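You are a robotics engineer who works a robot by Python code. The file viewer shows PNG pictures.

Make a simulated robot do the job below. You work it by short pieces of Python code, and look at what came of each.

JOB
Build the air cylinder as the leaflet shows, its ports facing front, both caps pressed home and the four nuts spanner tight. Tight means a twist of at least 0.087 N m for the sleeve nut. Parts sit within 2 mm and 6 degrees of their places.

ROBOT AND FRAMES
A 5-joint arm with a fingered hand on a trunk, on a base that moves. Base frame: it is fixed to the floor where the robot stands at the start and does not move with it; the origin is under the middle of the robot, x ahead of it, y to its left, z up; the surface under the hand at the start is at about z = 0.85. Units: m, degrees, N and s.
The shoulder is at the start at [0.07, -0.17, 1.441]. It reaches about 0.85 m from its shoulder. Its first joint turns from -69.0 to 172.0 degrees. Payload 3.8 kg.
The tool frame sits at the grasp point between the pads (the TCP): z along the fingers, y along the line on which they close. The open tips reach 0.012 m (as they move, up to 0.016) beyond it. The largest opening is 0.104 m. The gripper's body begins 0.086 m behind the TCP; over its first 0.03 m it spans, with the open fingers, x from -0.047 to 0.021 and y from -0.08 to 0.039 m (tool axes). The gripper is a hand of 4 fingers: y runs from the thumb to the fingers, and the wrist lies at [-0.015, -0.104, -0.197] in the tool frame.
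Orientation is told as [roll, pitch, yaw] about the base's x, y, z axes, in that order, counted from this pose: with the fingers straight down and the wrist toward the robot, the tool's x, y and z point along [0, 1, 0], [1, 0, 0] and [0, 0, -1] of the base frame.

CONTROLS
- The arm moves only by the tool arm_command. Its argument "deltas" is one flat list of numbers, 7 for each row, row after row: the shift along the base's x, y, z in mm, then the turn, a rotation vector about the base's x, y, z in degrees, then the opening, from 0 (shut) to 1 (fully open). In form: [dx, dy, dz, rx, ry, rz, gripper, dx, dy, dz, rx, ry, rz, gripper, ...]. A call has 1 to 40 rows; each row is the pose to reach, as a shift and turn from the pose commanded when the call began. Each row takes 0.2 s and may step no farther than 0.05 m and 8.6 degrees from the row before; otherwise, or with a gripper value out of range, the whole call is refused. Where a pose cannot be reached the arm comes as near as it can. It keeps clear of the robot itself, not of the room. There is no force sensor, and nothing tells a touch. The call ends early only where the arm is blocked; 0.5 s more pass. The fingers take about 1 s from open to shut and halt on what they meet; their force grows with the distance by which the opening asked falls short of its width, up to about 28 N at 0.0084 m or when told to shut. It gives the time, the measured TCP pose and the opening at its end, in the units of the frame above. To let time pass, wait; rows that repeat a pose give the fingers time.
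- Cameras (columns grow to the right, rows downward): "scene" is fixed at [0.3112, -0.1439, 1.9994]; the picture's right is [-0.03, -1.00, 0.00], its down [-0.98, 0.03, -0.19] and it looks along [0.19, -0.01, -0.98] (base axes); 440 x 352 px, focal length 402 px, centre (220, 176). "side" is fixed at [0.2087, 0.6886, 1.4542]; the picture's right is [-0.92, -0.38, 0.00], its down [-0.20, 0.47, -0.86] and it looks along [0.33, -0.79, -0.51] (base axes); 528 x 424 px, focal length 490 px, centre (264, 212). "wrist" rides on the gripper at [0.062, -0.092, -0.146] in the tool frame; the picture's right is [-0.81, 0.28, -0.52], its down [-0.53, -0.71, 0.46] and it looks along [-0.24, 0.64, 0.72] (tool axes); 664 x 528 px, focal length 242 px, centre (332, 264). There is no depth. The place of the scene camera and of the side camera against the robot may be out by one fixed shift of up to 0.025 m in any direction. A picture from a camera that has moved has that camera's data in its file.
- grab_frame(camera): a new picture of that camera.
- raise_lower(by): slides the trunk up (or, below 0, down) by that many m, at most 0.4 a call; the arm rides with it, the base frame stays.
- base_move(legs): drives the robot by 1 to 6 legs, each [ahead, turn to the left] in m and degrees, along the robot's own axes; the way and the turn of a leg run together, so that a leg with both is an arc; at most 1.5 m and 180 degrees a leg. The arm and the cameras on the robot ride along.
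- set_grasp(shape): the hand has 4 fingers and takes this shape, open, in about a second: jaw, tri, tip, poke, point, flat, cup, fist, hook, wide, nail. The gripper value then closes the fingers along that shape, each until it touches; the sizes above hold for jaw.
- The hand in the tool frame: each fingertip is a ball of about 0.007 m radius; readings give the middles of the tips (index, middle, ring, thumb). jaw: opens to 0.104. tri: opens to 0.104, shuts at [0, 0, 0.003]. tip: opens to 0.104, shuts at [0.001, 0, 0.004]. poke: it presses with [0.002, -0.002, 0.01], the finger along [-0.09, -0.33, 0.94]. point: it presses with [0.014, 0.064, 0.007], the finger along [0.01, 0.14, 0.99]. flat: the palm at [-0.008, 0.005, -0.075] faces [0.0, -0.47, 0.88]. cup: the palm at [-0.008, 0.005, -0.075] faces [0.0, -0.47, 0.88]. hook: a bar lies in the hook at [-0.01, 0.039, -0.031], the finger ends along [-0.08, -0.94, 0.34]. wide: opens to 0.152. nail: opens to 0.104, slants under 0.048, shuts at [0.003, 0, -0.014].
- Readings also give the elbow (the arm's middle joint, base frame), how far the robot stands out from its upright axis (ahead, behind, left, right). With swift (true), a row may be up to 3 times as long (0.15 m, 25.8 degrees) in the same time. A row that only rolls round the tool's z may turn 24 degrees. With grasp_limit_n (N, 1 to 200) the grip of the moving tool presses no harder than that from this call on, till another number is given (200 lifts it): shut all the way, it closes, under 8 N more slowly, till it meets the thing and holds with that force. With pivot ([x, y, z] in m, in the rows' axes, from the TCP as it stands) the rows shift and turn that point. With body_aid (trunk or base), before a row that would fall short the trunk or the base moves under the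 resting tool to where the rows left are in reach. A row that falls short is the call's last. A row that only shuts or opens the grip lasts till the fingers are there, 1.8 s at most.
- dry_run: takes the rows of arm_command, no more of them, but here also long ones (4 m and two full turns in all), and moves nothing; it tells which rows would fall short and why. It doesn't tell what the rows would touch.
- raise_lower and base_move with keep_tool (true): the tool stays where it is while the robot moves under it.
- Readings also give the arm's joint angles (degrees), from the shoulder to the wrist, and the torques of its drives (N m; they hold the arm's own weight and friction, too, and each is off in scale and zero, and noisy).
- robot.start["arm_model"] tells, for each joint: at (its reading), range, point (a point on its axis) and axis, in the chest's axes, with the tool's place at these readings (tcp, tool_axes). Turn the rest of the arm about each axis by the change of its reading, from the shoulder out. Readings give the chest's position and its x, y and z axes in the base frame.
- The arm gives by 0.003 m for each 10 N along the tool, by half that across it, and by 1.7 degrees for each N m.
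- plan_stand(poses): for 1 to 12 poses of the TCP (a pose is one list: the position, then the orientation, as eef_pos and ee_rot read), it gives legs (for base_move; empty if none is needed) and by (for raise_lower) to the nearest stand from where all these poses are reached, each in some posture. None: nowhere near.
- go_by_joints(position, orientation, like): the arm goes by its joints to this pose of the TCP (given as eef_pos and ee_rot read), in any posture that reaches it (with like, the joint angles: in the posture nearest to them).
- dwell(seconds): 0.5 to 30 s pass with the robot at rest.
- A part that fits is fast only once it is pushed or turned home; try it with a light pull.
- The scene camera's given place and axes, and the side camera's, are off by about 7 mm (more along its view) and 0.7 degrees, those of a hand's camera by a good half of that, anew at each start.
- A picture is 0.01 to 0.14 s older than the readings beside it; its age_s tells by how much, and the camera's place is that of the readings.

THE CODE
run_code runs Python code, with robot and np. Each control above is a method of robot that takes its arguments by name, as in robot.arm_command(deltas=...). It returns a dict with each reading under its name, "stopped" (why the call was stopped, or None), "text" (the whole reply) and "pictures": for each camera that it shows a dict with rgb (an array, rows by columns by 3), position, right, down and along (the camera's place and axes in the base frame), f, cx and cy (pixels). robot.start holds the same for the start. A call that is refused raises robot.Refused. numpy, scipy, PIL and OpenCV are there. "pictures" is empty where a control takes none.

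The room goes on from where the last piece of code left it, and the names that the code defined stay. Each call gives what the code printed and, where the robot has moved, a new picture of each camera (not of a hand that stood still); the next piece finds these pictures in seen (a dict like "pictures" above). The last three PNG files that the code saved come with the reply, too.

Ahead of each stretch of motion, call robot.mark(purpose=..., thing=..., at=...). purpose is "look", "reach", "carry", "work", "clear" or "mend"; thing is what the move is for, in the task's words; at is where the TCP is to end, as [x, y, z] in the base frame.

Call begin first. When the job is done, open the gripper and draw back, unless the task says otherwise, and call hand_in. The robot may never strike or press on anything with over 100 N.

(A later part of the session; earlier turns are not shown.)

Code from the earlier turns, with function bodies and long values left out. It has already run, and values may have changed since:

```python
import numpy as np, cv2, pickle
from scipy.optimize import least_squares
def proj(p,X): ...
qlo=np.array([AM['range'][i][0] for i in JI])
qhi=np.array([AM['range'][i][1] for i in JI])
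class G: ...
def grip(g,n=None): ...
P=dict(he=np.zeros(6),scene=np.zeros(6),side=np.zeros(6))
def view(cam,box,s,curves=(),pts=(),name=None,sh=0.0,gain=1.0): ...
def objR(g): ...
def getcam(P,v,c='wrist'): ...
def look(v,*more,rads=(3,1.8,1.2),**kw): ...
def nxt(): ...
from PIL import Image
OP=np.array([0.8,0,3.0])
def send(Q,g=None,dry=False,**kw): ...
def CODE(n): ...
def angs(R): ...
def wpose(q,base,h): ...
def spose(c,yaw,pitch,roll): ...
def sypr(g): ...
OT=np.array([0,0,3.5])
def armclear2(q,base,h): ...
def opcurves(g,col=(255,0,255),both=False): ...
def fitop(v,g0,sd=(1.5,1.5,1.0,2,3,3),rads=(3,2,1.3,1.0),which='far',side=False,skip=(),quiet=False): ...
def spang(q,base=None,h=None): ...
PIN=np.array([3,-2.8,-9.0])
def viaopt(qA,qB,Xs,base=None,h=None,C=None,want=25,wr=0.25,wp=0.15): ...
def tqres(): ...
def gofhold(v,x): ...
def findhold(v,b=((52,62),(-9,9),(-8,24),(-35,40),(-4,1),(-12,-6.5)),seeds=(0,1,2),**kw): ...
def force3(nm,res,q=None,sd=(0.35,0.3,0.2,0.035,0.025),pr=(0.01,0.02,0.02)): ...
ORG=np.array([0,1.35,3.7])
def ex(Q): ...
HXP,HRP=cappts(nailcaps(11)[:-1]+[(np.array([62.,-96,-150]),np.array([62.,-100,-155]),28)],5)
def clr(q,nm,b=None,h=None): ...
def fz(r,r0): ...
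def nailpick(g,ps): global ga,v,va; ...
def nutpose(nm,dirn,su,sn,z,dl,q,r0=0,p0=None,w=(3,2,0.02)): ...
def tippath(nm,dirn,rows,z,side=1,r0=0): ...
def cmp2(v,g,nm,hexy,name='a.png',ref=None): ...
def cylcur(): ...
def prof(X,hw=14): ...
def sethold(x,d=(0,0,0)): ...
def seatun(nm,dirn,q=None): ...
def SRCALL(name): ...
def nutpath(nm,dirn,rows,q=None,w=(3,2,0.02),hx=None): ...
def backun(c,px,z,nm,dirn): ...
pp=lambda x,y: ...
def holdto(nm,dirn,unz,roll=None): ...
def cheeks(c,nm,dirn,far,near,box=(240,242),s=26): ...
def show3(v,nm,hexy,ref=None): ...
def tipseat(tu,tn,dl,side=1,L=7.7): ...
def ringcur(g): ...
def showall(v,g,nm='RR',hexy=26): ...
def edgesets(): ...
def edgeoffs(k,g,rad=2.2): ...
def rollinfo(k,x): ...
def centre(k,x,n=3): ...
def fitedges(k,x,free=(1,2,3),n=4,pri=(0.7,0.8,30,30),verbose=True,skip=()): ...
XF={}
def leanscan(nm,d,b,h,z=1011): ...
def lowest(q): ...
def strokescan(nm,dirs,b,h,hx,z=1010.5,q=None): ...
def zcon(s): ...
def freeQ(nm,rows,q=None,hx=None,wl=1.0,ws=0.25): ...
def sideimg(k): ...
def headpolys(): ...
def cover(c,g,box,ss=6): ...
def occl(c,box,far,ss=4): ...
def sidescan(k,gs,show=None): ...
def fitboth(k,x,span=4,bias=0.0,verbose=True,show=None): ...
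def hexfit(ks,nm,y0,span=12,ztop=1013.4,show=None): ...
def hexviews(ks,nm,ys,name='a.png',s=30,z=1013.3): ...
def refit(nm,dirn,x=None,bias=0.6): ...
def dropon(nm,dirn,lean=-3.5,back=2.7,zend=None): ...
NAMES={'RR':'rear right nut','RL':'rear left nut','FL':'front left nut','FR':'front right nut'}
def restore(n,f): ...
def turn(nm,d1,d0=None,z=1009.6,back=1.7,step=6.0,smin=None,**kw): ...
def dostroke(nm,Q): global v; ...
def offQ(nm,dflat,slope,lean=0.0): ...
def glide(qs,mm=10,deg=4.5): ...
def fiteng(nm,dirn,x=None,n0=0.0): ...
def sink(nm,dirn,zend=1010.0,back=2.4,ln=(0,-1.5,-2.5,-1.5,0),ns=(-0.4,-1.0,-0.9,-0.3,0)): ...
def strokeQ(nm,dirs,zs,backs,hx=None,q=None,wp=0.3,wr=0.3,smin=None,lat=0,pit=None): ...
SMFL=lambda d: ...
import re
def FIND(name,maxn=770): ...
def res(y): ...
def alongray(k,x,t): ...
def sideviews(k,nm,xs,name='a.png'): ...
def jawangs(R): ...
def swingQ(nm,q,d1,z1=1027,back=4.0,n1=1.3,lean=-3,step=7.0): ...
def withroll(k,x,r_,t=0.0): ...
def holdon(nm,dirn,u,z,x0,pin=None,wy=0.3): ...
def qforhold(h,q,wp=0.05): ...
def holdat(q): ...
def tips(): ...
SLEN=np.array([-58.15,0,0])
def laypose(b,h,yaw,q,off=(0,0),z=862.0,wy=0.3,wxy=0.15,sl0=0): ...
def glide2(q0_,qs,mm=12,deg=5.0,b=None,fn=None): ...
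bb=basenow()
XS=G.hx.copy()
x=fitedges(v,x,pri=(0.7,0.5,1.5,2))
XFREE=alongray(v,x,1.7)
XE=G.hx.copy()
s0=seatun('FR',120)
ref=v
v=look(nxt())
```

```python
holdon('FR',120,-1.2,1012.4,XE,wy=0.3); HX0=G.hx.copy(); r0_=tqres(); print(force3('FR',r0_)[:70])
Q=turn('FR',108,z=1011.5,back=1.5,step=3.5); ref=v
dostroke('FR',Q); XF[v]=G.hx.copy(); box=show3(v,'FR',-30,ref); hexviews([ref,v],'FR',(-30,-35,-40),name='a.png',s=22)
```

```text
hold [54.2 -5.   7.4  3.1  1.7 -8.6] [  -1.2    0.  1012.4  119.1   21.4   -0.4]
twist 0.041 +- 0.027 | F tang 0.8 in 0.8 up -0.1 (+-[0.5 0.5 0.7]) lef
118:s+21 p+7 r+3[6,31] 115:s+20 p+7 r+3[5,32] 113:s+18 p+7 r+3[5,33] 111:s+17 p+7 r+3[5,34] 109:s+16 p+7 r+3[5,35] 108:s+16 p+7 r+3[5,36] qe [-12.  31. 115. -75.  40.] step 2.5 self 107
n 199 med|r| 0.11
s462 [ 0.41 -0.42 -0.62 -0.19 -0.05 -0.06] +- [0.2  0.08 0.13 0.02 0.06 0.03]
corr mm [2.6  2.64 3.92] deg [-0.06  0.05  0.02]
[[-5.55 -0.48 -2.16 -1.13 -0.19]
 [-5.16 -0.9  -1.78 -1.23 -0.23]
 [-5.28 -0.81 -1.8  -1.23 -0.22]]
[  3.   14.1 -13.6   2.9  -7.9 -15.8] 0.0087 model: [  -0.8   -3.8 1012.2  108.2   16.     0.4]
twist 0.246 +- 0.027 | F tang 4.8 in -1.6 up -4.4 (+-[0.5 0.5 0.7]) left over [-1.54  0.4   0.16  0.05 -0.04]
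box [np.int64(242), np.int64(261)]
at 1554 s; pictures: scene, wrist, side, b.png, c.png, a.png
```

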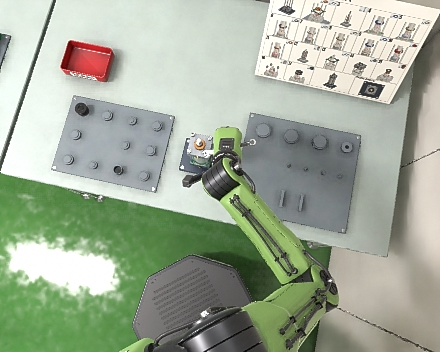

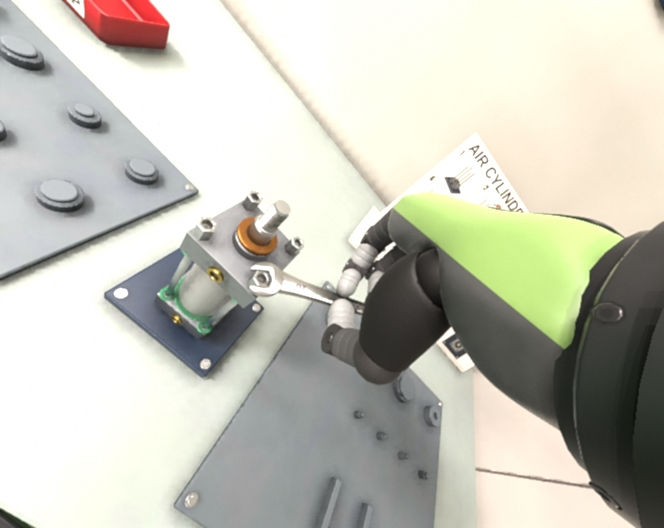

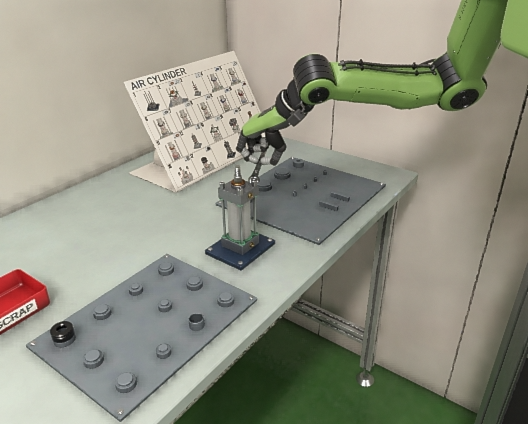

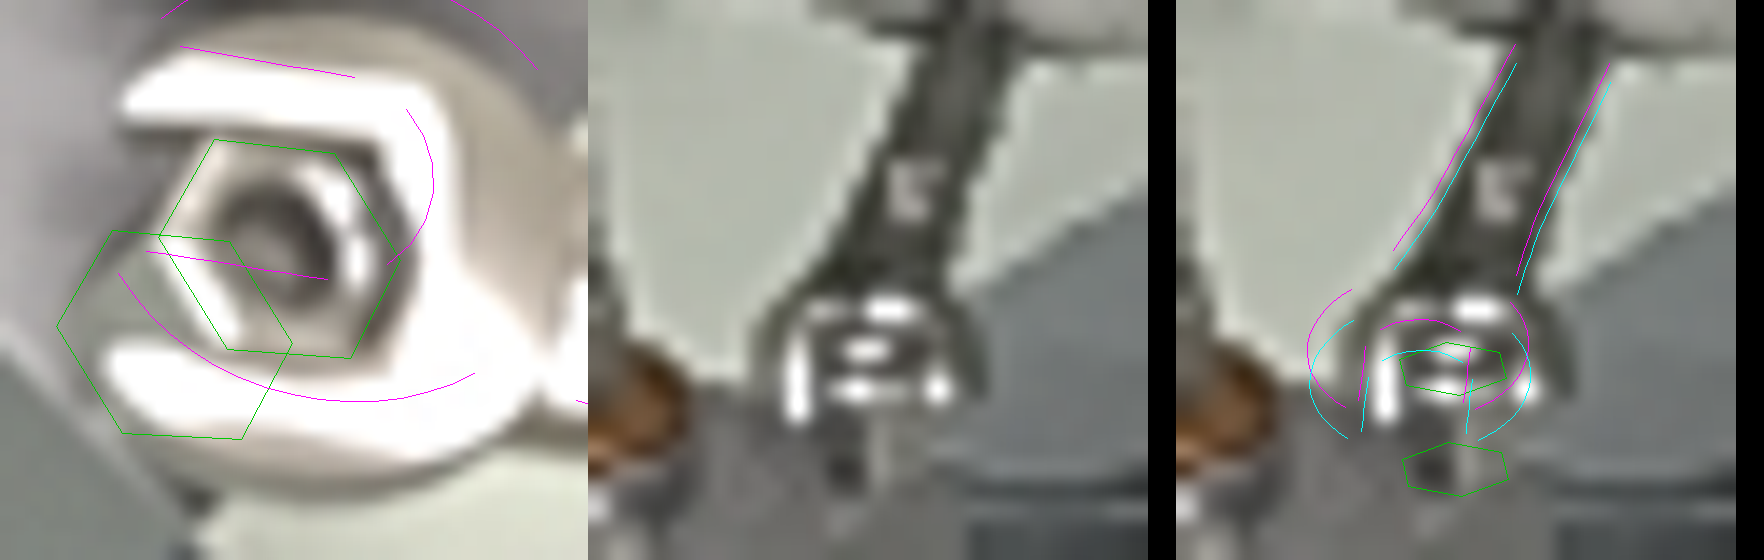

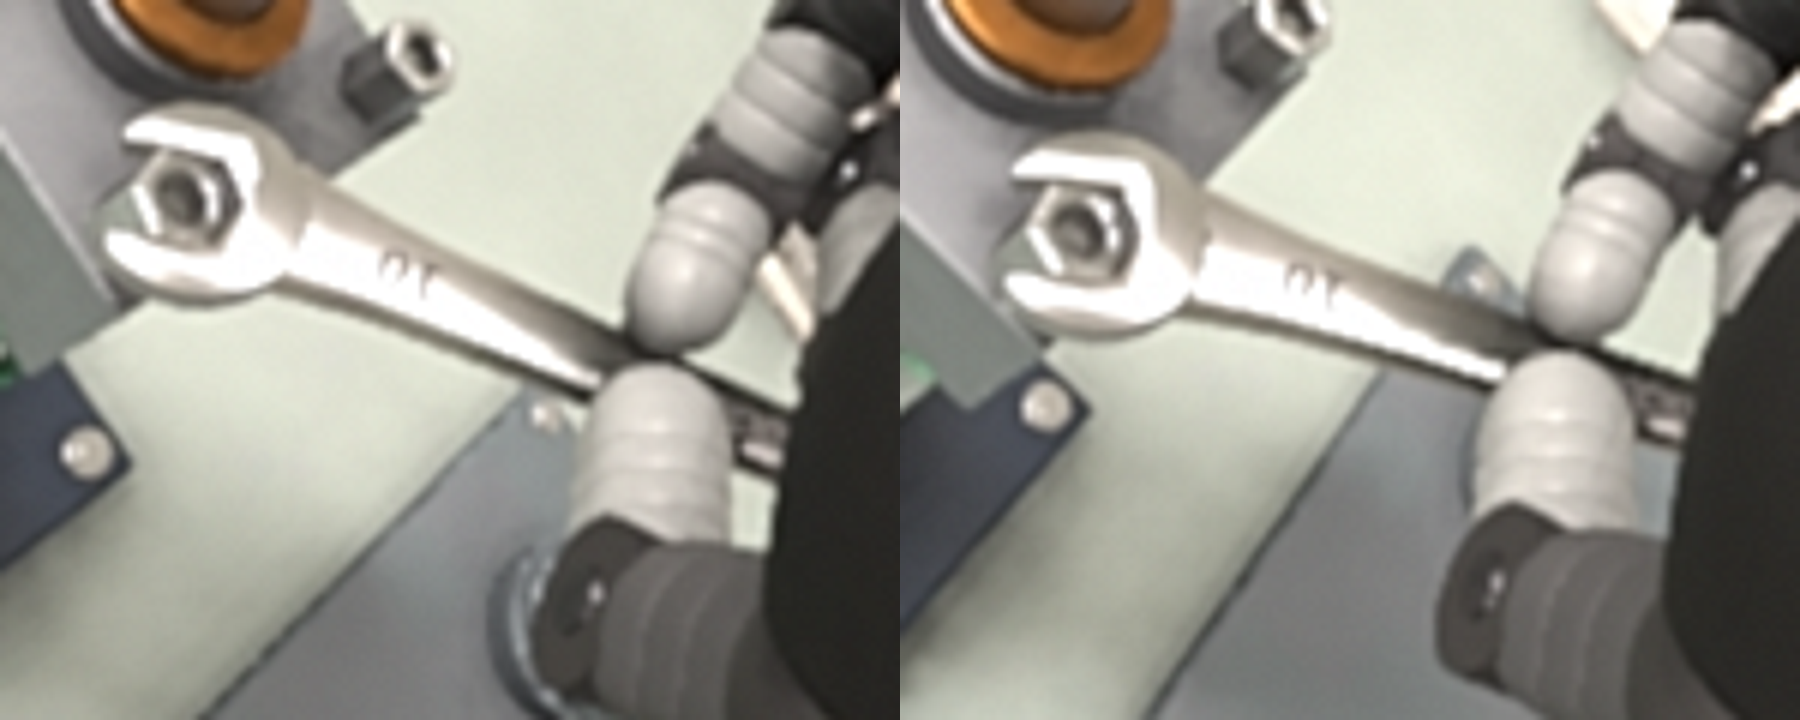

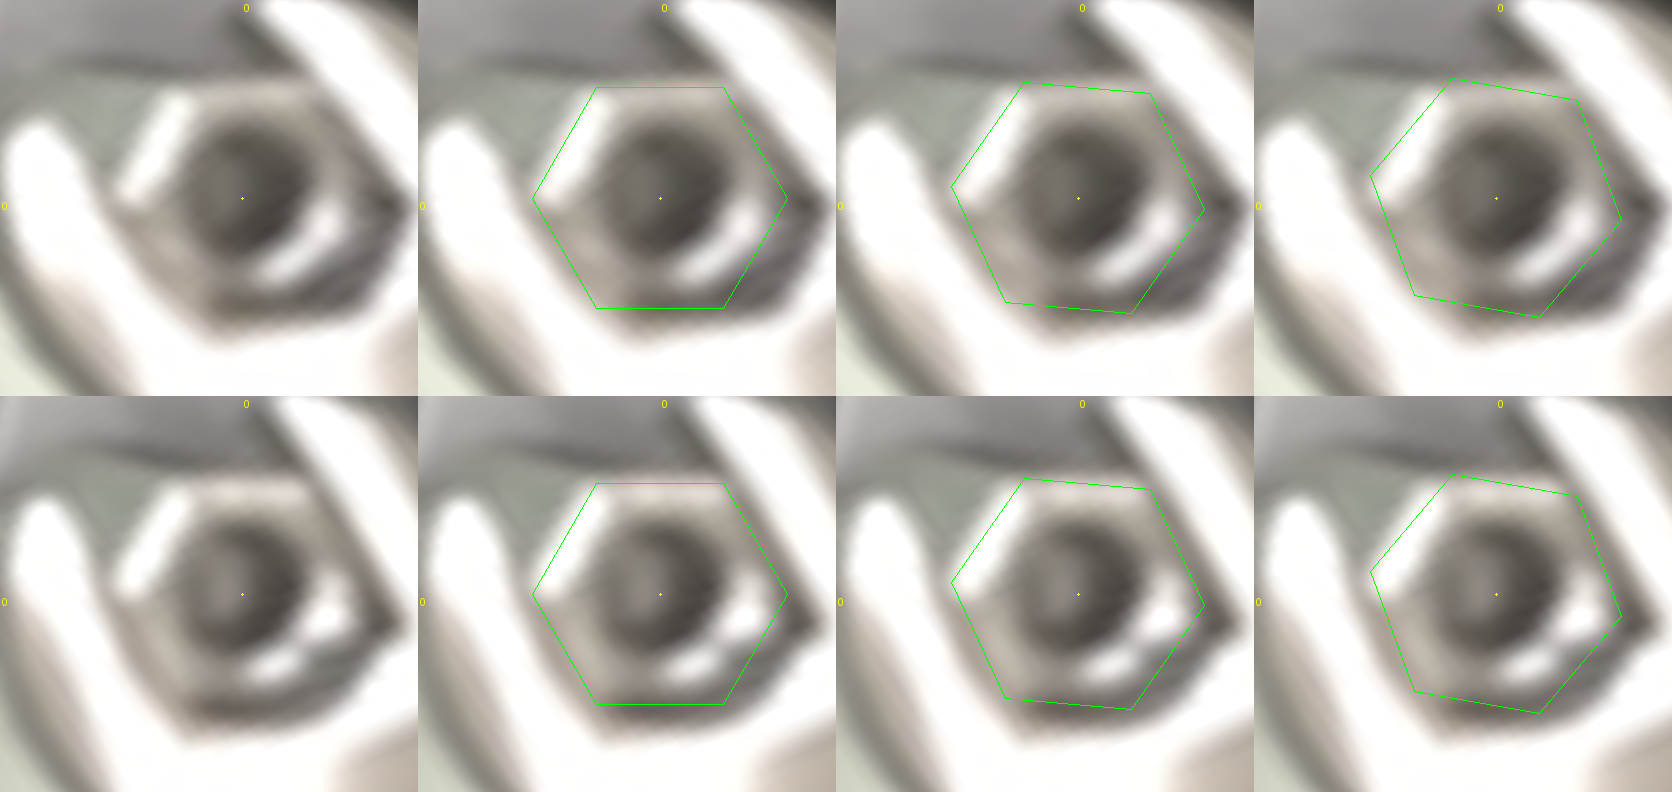

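```python
G.dp,G.dR=G.keep[0].copy(),G.keep[1].copy(); sethold(HX0); print(seatun('FR',108))
s0=seatun('FR',108); z=1012.0; t=np.tan(np.radians(20))
Q1=freeQ('FR',[(111.5,-1.5,0,1011.6,0,17.5),(115.5,-1.5,0,1011.8,0,19.5),(118.5,-1.6,0,z,0,20.5),(119,-2.2,0,z+0.3*t,0,20.5)]+[(119,-1.6-b_,0,z+b_*t,0,20.5) for b_ in (3,6.5,10,13)])
qL,m,a,cst=laypose(bb,G.h,-10.3,np.array([5,22,66,-83,126.]),z=880); print(qL.round(),m.round(),a.round(),armclear2(qL,bb,G.h))
W=viaopt(Q1[-1],qL,[(564,-140,1022),(572,-175,1018),(590,-220,990),(606,-252,940),(608,-260,900)],wr=0.3,wp=0.1)
Q2=glide2(Q1[-1],W,mm=22,deg=6,b=bb)
for q in Q2[::2]: c_,a=spang(q); p,R=wpose(q,bb,G.h); print(q.round(),c_.round(),a.round(),np.round(clr(q,None)),armclear2(q,bb,G.h),'ring z %.0f'%(c_+R@G.hR@[-130,0,0])[2])
```

```text
[  -1.4   -0.5 1011.5  108.    15.6    0. ]
111:s+17 l-0.0[2,34] 115:s+20 l-0.0[2,32] 118:s+21 l-0.0[2,31] 119:s+22 l-0.0[1,31] 119:s+22 l-0.0[0,33] 119:s+22 l-0.0[0,36] 119:s+23 l-0.1[2,39] 119:s+23 l-0.1[5,42] qe [-13.  33. 115. -70.  30.] step 4.1
[  4.  23.  71. -89. 131.] [ 548. -247.  880.] [-12.   0.   8.] (29, 'wrist', 'cap')
[-13.  34. 115. -71.  33.] [ 560. -127. 1018.] [100.  21.  -6.] [ 6. 45.] (114, 'wrist', 'rod') ring z 1064
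[-13.  35. 116. -76.  44.] [ 563. -138. 1021.] [89. 17. -5.] [16. 61.] (120, 'wrist', 'rod') ring z 1059
[-13.  36. 115. -81.  56.] [ 569. -159. 1019.] [77. 14. -4.] [30. 82.] (121, 'cam', 'rod') ring z 1050
[-13.  37. 111. -85.  68.] [ 579. -186. 1009.] [64. 12. -3.] [52. 96.] (105, 'cam', 'rod') ring z 1036
[-11.  37. 105. -87.  80.] [ 591. -219.  989.] [50. 10. -2.] [80. 83.] (84, 'cam', 'rod') ring z 1011
[ -8.  34.  95. -87.  92.] [ 603. -243.  955.] [34.  7.  1.] [102.  65.] (65, 'cam', 'rod') ring z 970
[ -4.  30.  86. -87. 104.] [ 608. -256.  923.] [19.  4.  3.] [115.  60.] (57, 'cam', 'cap') ring z 933
[ -0.  27.  78. -87. 116.] [ 608. -260.  898.] [5. 2. 6.] [118.  51.] (49, 'cam', 'cap') ring z 903
[  3.  24.  72. -88. 128.] [ 606. -260.  883.] [-8.  1.  7.] [118.  50.] (34, 'wrist', 'cap') ring z 885
at 1554 s; pictures: none, as the robot has not moved
```

```python
robot.mark(purpose='clear',thing=NAMES['FR'],at=list(wpose(Q1[-1],bb,G.h)[0]*1e-3)); send(Q1,0); print(tips())
assert 0.004<G.w<0.011
robot.mark(purpose='carry',thing='spanner',at=list(wpose(Q2[-1],bb,G.h)[0]*1e-3)); send(Q2,0); ref=v
v=look(nxt(),rads=(8,5,3,1.8,1.2)); print(tips())
x=findhold(v,b=((52,57),(-9,2),(0,20),(-10,20),(1,2.4),(-9,-8.2)),seeds=(0,1)); x=fitedges(v,x,pri=(1,1,30,10)); sethold(x); print(spang(G.q))
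bx=[225,235,385,345]; view(getcam(P,v),bx,10,sh=0.5,curves=opcurves(gofhold(v,x))).save('a.png')
```

```text
([3.5, 11.2, -13.7, 3.4, -9.3, -16.4], 0.0077)
n 124 med|r| 0.06
s463 [ 0.13 -0.39 -0.19 -0.04 -0.1  -0.03] +- [0.12 0.06 0.12 0.03 0.05 0.02]
corr mm [-1.79  0.33  3.35] deg [ 0.07 -0.28 -0.14]
([3.9, 12.5, -12.7, 3.4, -9.3, -16.4], 0.0062)
score 2.182 [56.  -1.8 19.2  3.   2.2 -8.7] seat [55.8 -0.8  9.8]
score 2.182 [56.1 -1.7 19.5  3.   2.1 -8.9] seat [55.8 -0.8  9.8]
s463 [59.   4.5 28.7 12.5  2.2 -8.7] res {'far out': '9:-0.11', 'near in': '9:-0.00', 'far in': '0:-1.40', 'near out': '11:0.08'} angles [-1.9 22.7  4.1] [ 602.6 -265.3  857.4]
(array([ 602.5757, -265.2769,  857.3902]), array([-16.4792,  22.9476,  -1.8576]))
at 1560 s; pictures: scene, wrist, side, a.png
```

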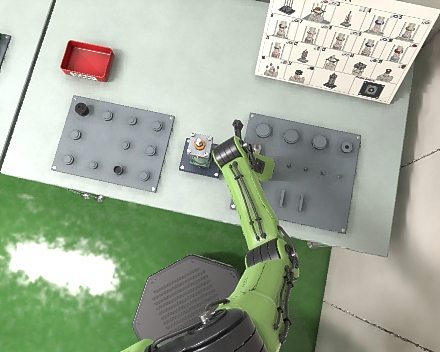

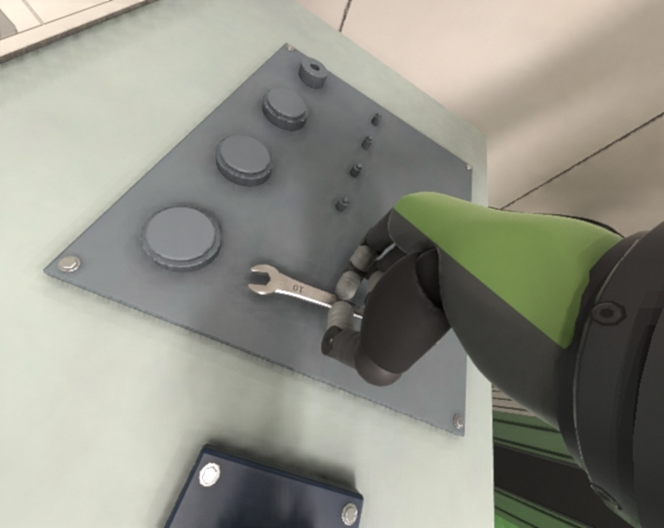

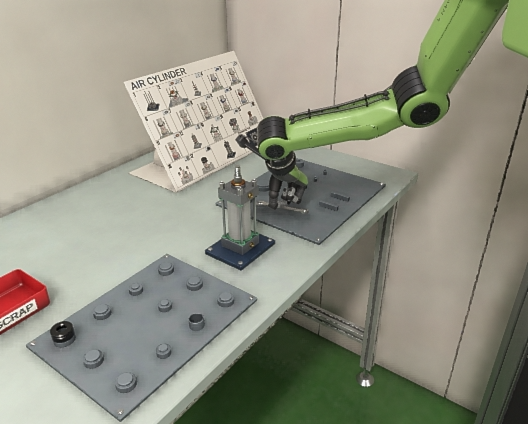

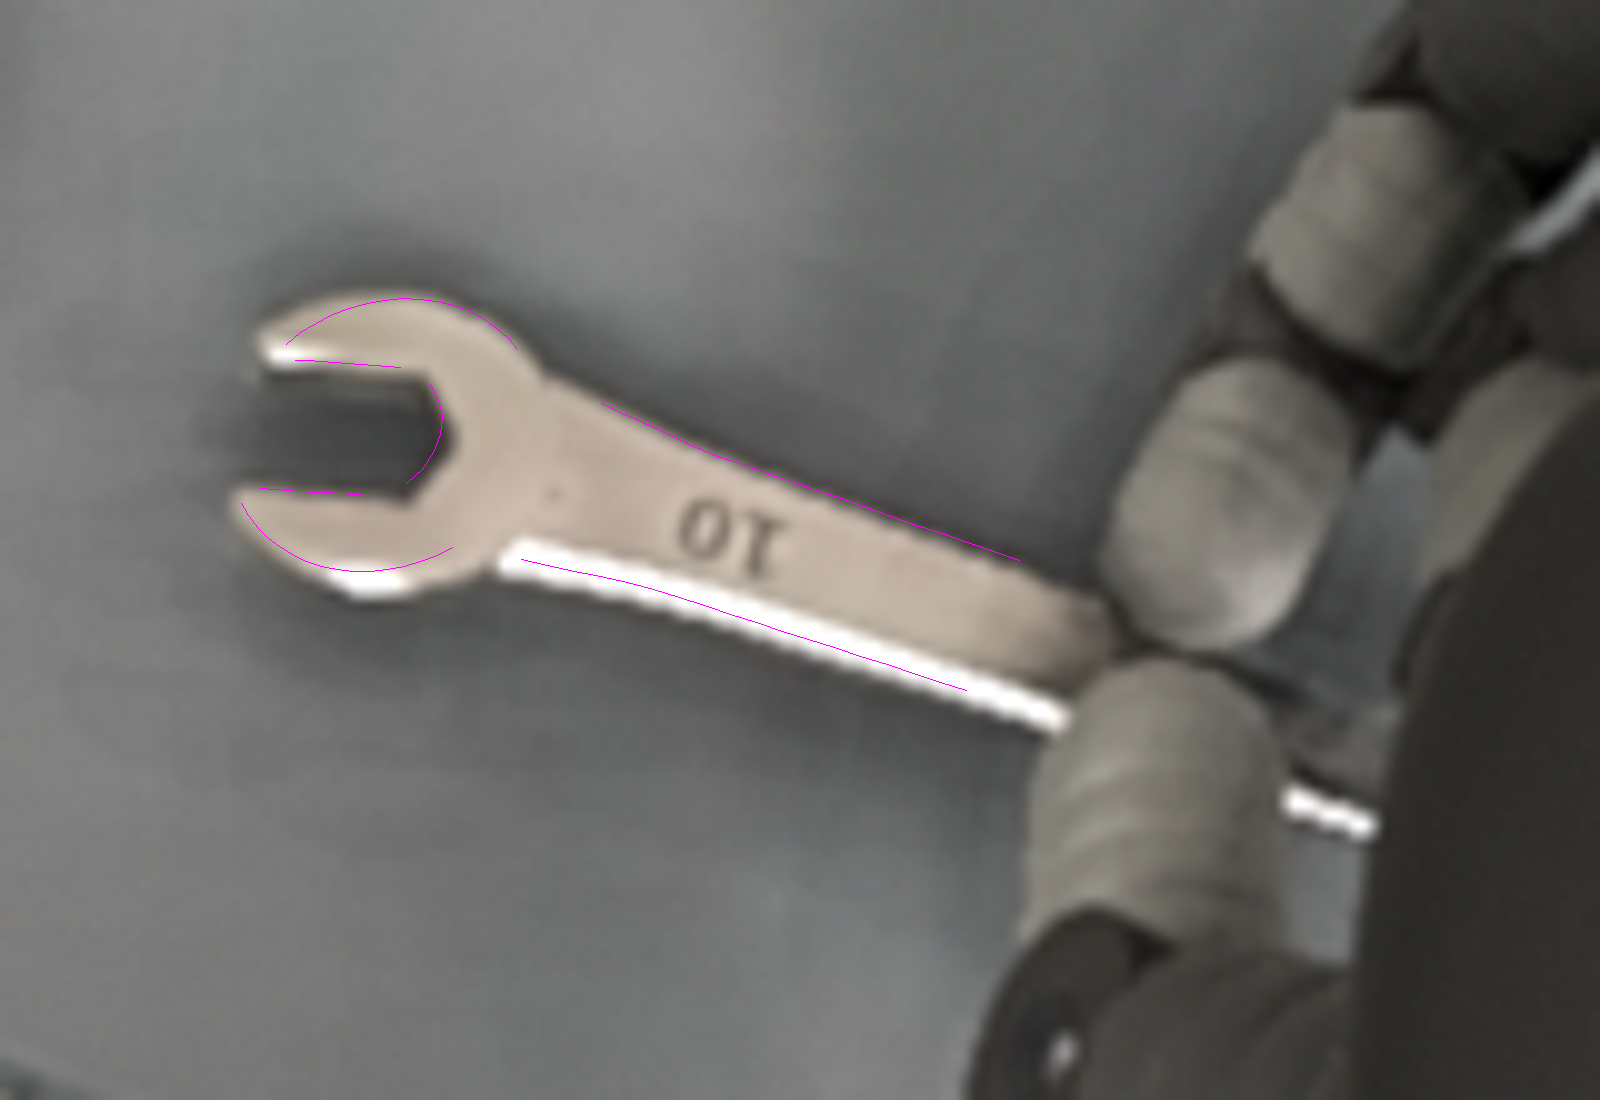

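```python
x=alongray(v,x,-13); x[3]=4; sethold(x); print(x.round(1),spang(G.q)); 
cs=getcam(P,v,'side'); g=gofhold(v,x); u=proj(cs,(g[:3]-objR(g)[:,0]*58)*1e-3).ravel().round().astype(int); view(cs,[u[0]-40,u[1]-25,u[0]+40,u[1]+20],16,sh=0.3,gain=1.2,curves=opcurves(g)).save('b.png')
PINX=np.array([3.2,1.7,-8.6]); p,R=wpose(G.q,bb,G.h); X0=p+R@PINX; a0=angs(R); print(X0.round(1),a0.round(1))
def pinpose(X,a_,q,w=(1,1,1)):
    s=least_squares(lambda q_:np.r_[10*(lambda p_,R_:p_+R_@PINX-X)(*wpose(q_,bb,G.h)),(angs(wpose(q_,bb,G.h)[1])-a_)*w],q,bounds=(qlo+2,qhi-2)); return s.x
for ps in (a0[0],a0[0]-5,a0[0]+5):
  for tl in (a0[2],a0[2]*0.5):
    q=pinpose(np.r_[X0[:2]+[0,2],864.0],[ps,0,tl],G.q,w=(1,0.1,1)); p,R=wpose(q,bb,G.h); Wp=p+HXP@R.T; i=(Wp[:,2]-HRP).argmin(); print(q.round(),angs(R).round(1),spang(q)[1].round(1),'low',(Wp[i,2]-np.broadcast_to(HRP,len(HXP))[i]).round(1),HXP[i].round(),armclear2(q,bb,G.h))
```

```text
[55.1 -2.8 18.1  4.   2.2 -8.7] (array([ 603.2325, -260.935 ,  869.8366]), array([-11.8471,  11.2801,   6.6653]))
[ 550.1 -250.2  880.5] [-106.8  -11.     6.1]
[  5.  23.  67. -85. 131.] [-106.8  -12.     6.1] [-11.6  11.2   7.7] low 858.4 [  4.  25. -16.] (22, 'fore', 'cap')
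[  7.  23.  64. -87. 128.] [-106.8  -10.7    3. ] [-11.3  14.3   6.6] low 859.0 [  4.  25. -16.] (18, 'fore', 'cap')
[  7.  22.  65. -86. 135.] [-111.8  -11.4    6.1] [-16.8  11.3   7.1] low 858.7 [  4.  25. -16.] (17, 'fore', 'cap')
[  9.  22.  62. -88. 132.] [-111.8   -9.9    3. ] [-16.5  14.4   5.8] low 859.3 [  4.  25. -16.] (14, 'wrist', 'cap')
[  4.  23.  69. -83. 127.] [-101.8  -12.4    6.1] [-6.6 11.2  8.2] low 858.2 [  4.  25. -16.] (27, 'fore', 'cap')
[  6.  23.  66. -85. 124.] [-101.8  -11.3    3. ] [-6.1 14.3  7.3] low 858.7 [  4.  25. -16.] (23, 'fore', 'cap')
at 1560 s; pictures: b.png
```

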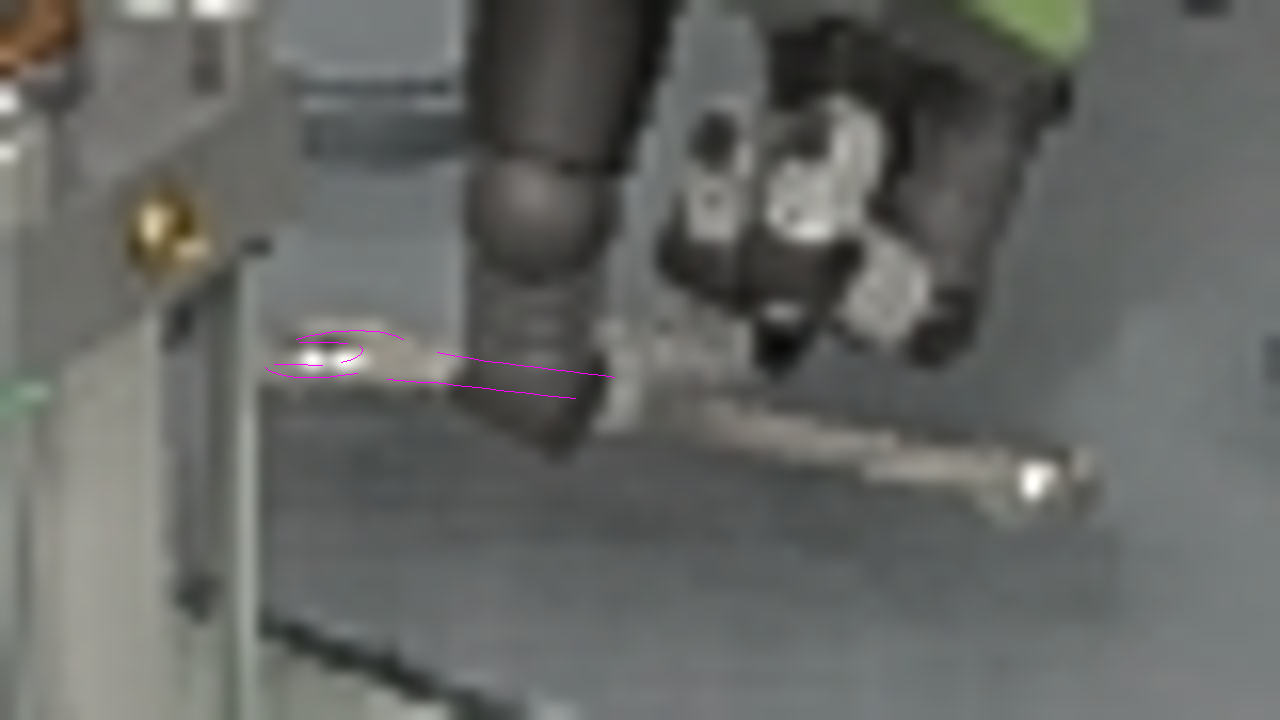

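```python
XL=np.r_[X0[:2]+[1,2.0],864.8]; aL=np.array([-104.5,0,5.0]); Q=[];q=G.q
for t in (0.15,0.45,0.75,0.93,1.0):
    q=pinpose(X0+t*(XL-X0),a0+t*(aL-a0),q,w=(1,0.05,1)); Q.append(q)
print(q.round(),angs(wpose(q,bb,G.h)[1]).round(1),armclear2(q,bb,G.h))
robot.mark(purpose='carry',thing='spanner',at=list(wpose(q,bb,G.h)[0]*1e-3)); r0_=tqres(); send(np.array(Q),0); print('force',fz(tqres(),r0_),tips())
U=[]
for z in (867,872,882,894,902): q=pinpose(np.r_[XL[:2]+[0,-0.1*(z-865)],z],aL,q,w=(1,0.05,1)); U.append(q)
robot.mark(purpose='clear',thing='spanner',at=list(wpose(q,bb,G.h)[0]*1e-3)); grip(0.19); send(np.array(U),0.19); v=look(nxt()); print(tips())
gT=fitop(v,spose(np.array([605,-256,860.7]),-10,0,0),sd=(4,4,0.2,5,0.3,0.3),which='far'); print(gT[:3].round(1),sypr(gT),'ring',(gT[:3]+objR(gT)@[-123.6,0,0]).round(1),'centre',(gT[:3]+objR(gT)@SLEN).round(1))
bx=[215,235,385,365]; view(getcam(P,v),bx,9,sh=0.5,curves=opcurves(gT)).save('a.png')
```

```text
[  5.  23.  67. -85. 128.] [-104.5  -11.7    5. ] (23, 'fore', 'cap')
force 0.5977125934102777 ([3.9, 12.5, -12.7, 3.4, -9.3, -16.4], 0.0062)
n 124 med|r| 0.08
s464 [-0.93 -0.53 -0.15 -0.01 -0.14  0.02] +- [0.14 0.07 0.13 0.03 0.06 0.03]
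corr mm [-1.3   0.14  2.41] deg [ 0.15 -0.15  0.01]
([1.6, 18.1, -14.2, 3.4, -18.0, -14.9], 0.02)
n 39 med|r| 0.18
seat [ 606.02 -252.08  860.73] ypr [-6.2 -0.  -0.1] +- [0.22 0.12 0.2  0.29 0.3  0.3 ]
  in hand [52.   -5.46 37.75] yaw -8.1 pitch 6.1 roll 8.7
[ 606.  -252.1  860.7] [-6.2344 -0.0236 -0.0699] ring [ 483.2 -238.7  860.7] centre [ 548.2 -245.8  860.7]
at 1564 s; pictures: scene, wrist, side, a.png
```

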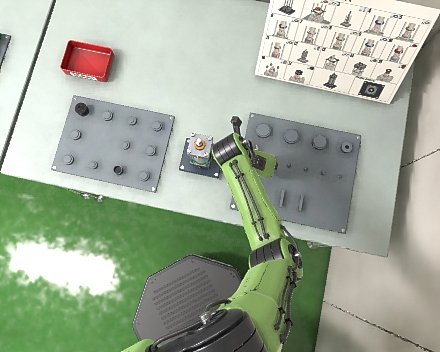

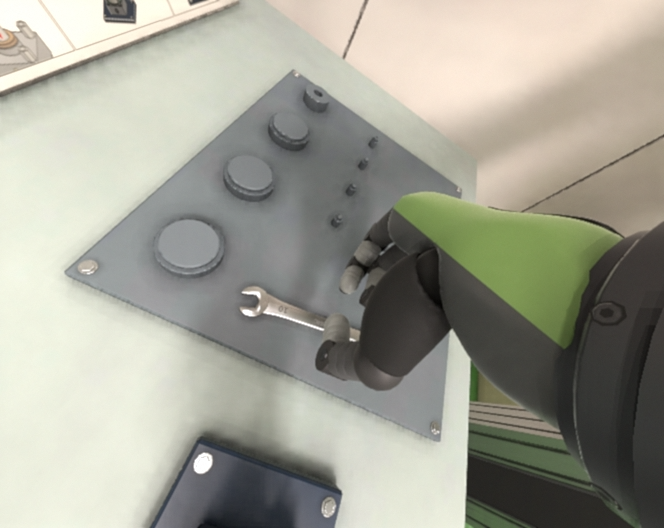

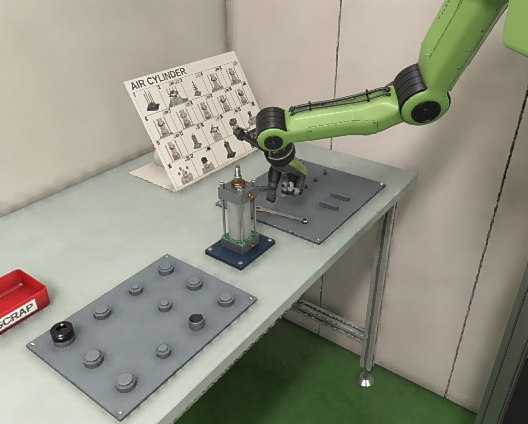

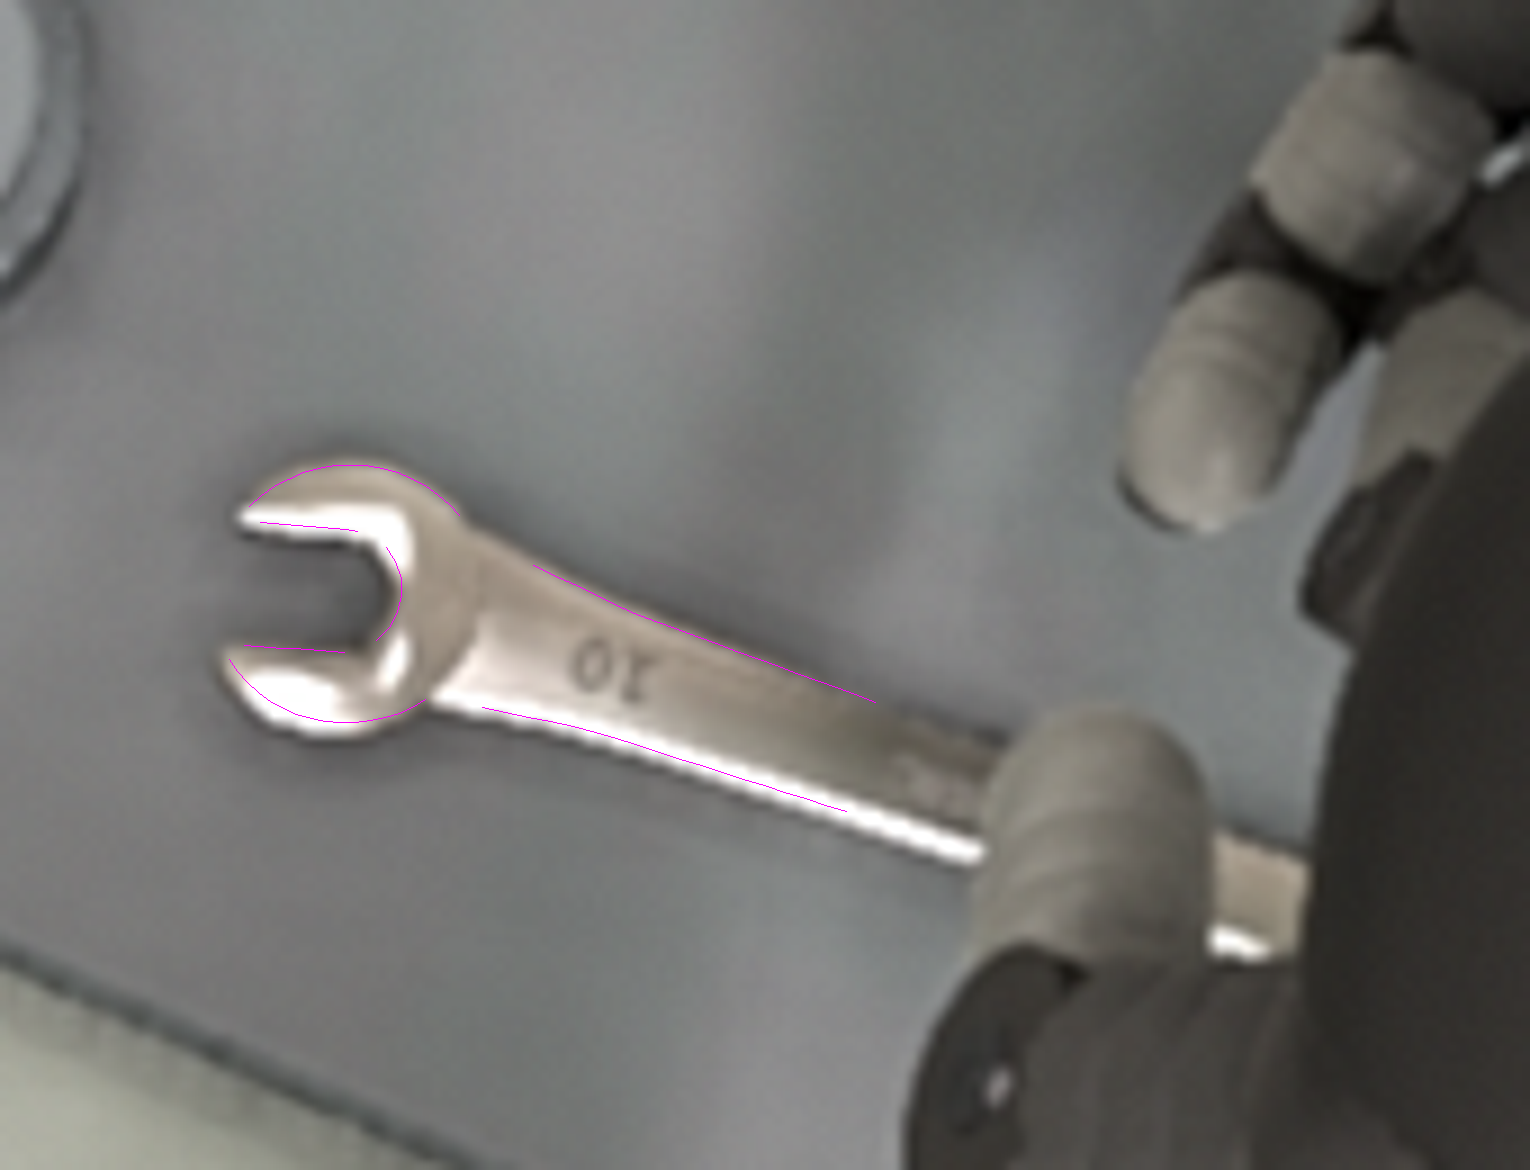

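```python
out=[]
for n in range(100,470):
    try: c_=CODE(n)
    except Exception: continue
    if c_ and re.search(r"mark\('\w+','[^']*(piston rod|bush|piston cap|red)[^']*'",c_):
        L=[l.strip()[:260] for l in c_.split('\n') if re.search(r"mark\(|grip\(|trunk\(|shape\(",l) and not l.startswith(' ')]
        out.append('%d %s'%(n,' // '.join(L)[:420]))
print('\n'.join(out)[-7000:]); print(OT,OP,PIN,ORG)
```

```text
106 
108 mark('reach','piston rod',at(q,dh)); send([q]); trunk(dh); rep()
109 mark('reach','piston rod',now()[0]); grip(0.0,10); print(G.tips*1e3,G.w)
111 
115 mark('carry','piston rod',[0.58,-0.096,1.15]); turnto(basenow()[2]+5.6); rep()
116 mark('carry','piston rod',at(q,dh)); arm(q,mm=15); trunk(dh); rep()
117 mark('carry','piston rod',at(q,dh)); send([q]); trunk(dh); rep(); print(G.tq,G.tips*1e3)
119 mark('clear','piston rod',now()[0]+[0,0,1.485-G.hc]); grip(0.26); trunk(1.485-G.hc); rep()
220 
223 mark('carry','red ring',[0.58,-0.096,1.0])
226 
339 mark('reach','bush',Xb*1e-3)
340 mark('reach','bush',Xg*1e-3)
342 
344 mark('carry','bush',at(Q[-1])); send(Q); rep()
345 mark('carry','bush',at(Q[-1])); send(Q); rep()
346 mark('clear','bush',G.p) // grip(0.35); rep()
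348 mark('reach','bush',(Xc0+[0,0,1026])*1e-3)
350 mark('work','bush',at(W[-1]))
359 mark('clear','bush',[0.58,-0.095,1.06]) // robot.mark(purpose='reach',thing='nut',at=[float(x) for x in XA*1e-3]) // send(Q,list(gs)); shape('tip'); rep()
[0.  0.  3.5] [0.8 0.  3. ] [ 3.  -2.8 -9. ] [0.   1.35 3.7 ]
at 1564 s; pictures: none, as the robot has not moved
```

```python
for n in ['fitrodtop','trunk','shape','fz','tqres','avgres','cylcur','path_rows','send']:
    try: SRCALL(n)
    except Exception as e: print(n,'?')
c=getcam(P,'s451'); Image.fromarray(np.rot90(np.array(view(c,[310,320,500,528],7,sh=0.6)),1)).save('a.png')
c=getcam(P,'s446'); Image.fromarray(np.rot90(np.array(view(c,[262,378,455,528],8,sh=0.6)),1)).save('b.png')
```

```text
# 343 def fitrodtop(VS):
    P['rtop']=np.array([580.3,-95.9]); s=efit(P,['rtop'],[(k,c,m_rodtop) for k,c in VS],prior={'rtop':(np.array([580.3,-95.9]),[2,2])},rads=(2.5,1.8,1.2)); print('rod top',P['rtop'].round(2),s['rtop'].round(2)); return P['rtop'].copy()
# 124 def trunk(by,**kw):
    r=robot.raise_lower(by=float(by),**kw); G.hc+=by; upd(r)
    if abs(G.hr-G.hc)>0.006: print('TRUNK reading differs',G.hr,G.hc)
# 10 def shape(s): upd(robot.set_grasp(shape=s)); G.g=1.0
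# 695 def fz(r,r0):
    J=Jpos(G.q,PIN*1e-3)[:,2]/np.array([0.4,0.3,0.2,0.05,0.04]); return float(J@((r-r0)/np.array([0.4,0.3,0.2,0.05,0.04]))/(J@J))
# 623 def tqres(): return np.array([tq()[idx][j]-np.r_[greg(G.q,j),0]@GM[j] for j in range(5)])
# 625 def avgres(n=6):
    L=[]
    for i in range(n): upd(robot.dwell(seconds=0.5)); L.append(tqres())
    return np.array(L)
# 701 def cylcur(): return [(circ0((580.2,-96),r,z,32)*1e-3,(255,255,0)) for r,z in ((5.8,1046.3),(7.85,1025.5),(14,1014))]+[(hexc(NR[k],h_,z)*1e-3,(0,255,0)) for k,h_ in (('FR',-28),('RL',13),('FL',12)) for z in (1013.3,1002)]
# 10 def path_rows(qs,mm=35,deg=6,ease=True):
    qs=np.array([G.q]+[np.array(q,float) for q in qs])
    if len(qs)>2:
        from scipy.interpolate import PchipInterpolator
        d=np.r_[0,np.cumsum(np.linalg.norm(np.diff(qs,axis=0),axis=1)+1e-6)]; Q=PchipInterpolator(d,qs)(np.linspace(0,d[-1],120))
    else: Q=np.linspace(qs[0],qs[1],60)
    PR=[fk(q) for q in Q]
    ds=[max(np.linalg.norm(a[0]-b[0])*1e3/mm,np.degrees(np.arccos(np.clip((np.trace(a[1].T@b[1])-1)/2,-1,1)))/deg,np.abs(qa-qb).max()/12,1e-9) for a,b,qa,qb in zip(PR[:-1],PR[1:],Q[:-1],Q[1:])]
    s=np.r_[0,np.cumsum(ds)]; L=s[-1]
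    n=max(1,int(np.ceil(L)))
    if ease and L>1.0:
        n=int(np.ceil(L+1.3)); v=np.ones(n); v[0]=v[-1]=0.4
        if n>4: v[1]=v[-2]=0.85
    else: v=np.ones(n)
    u=np.cumsum(v)/v.sum()*L
    return np.array([[np.interp(x,s,Q[:,j]) for j in range(5)] for x in u])
# 433 def send(Q,g=None,dry=False,**kw):
    r=_send0(Q,g,dry=dry,**kw)
    if not dry and (r['stopped'] or 'out of reach' in r['text']):
        resync(); raise RuntimeError('HALT: '+str(r['stopped'])+' | '+' '.join(l for l in r['text'].split(chr(10)) if 'reach' in l))
    return r
at 1564 s; pictures: a.png, b.png
```

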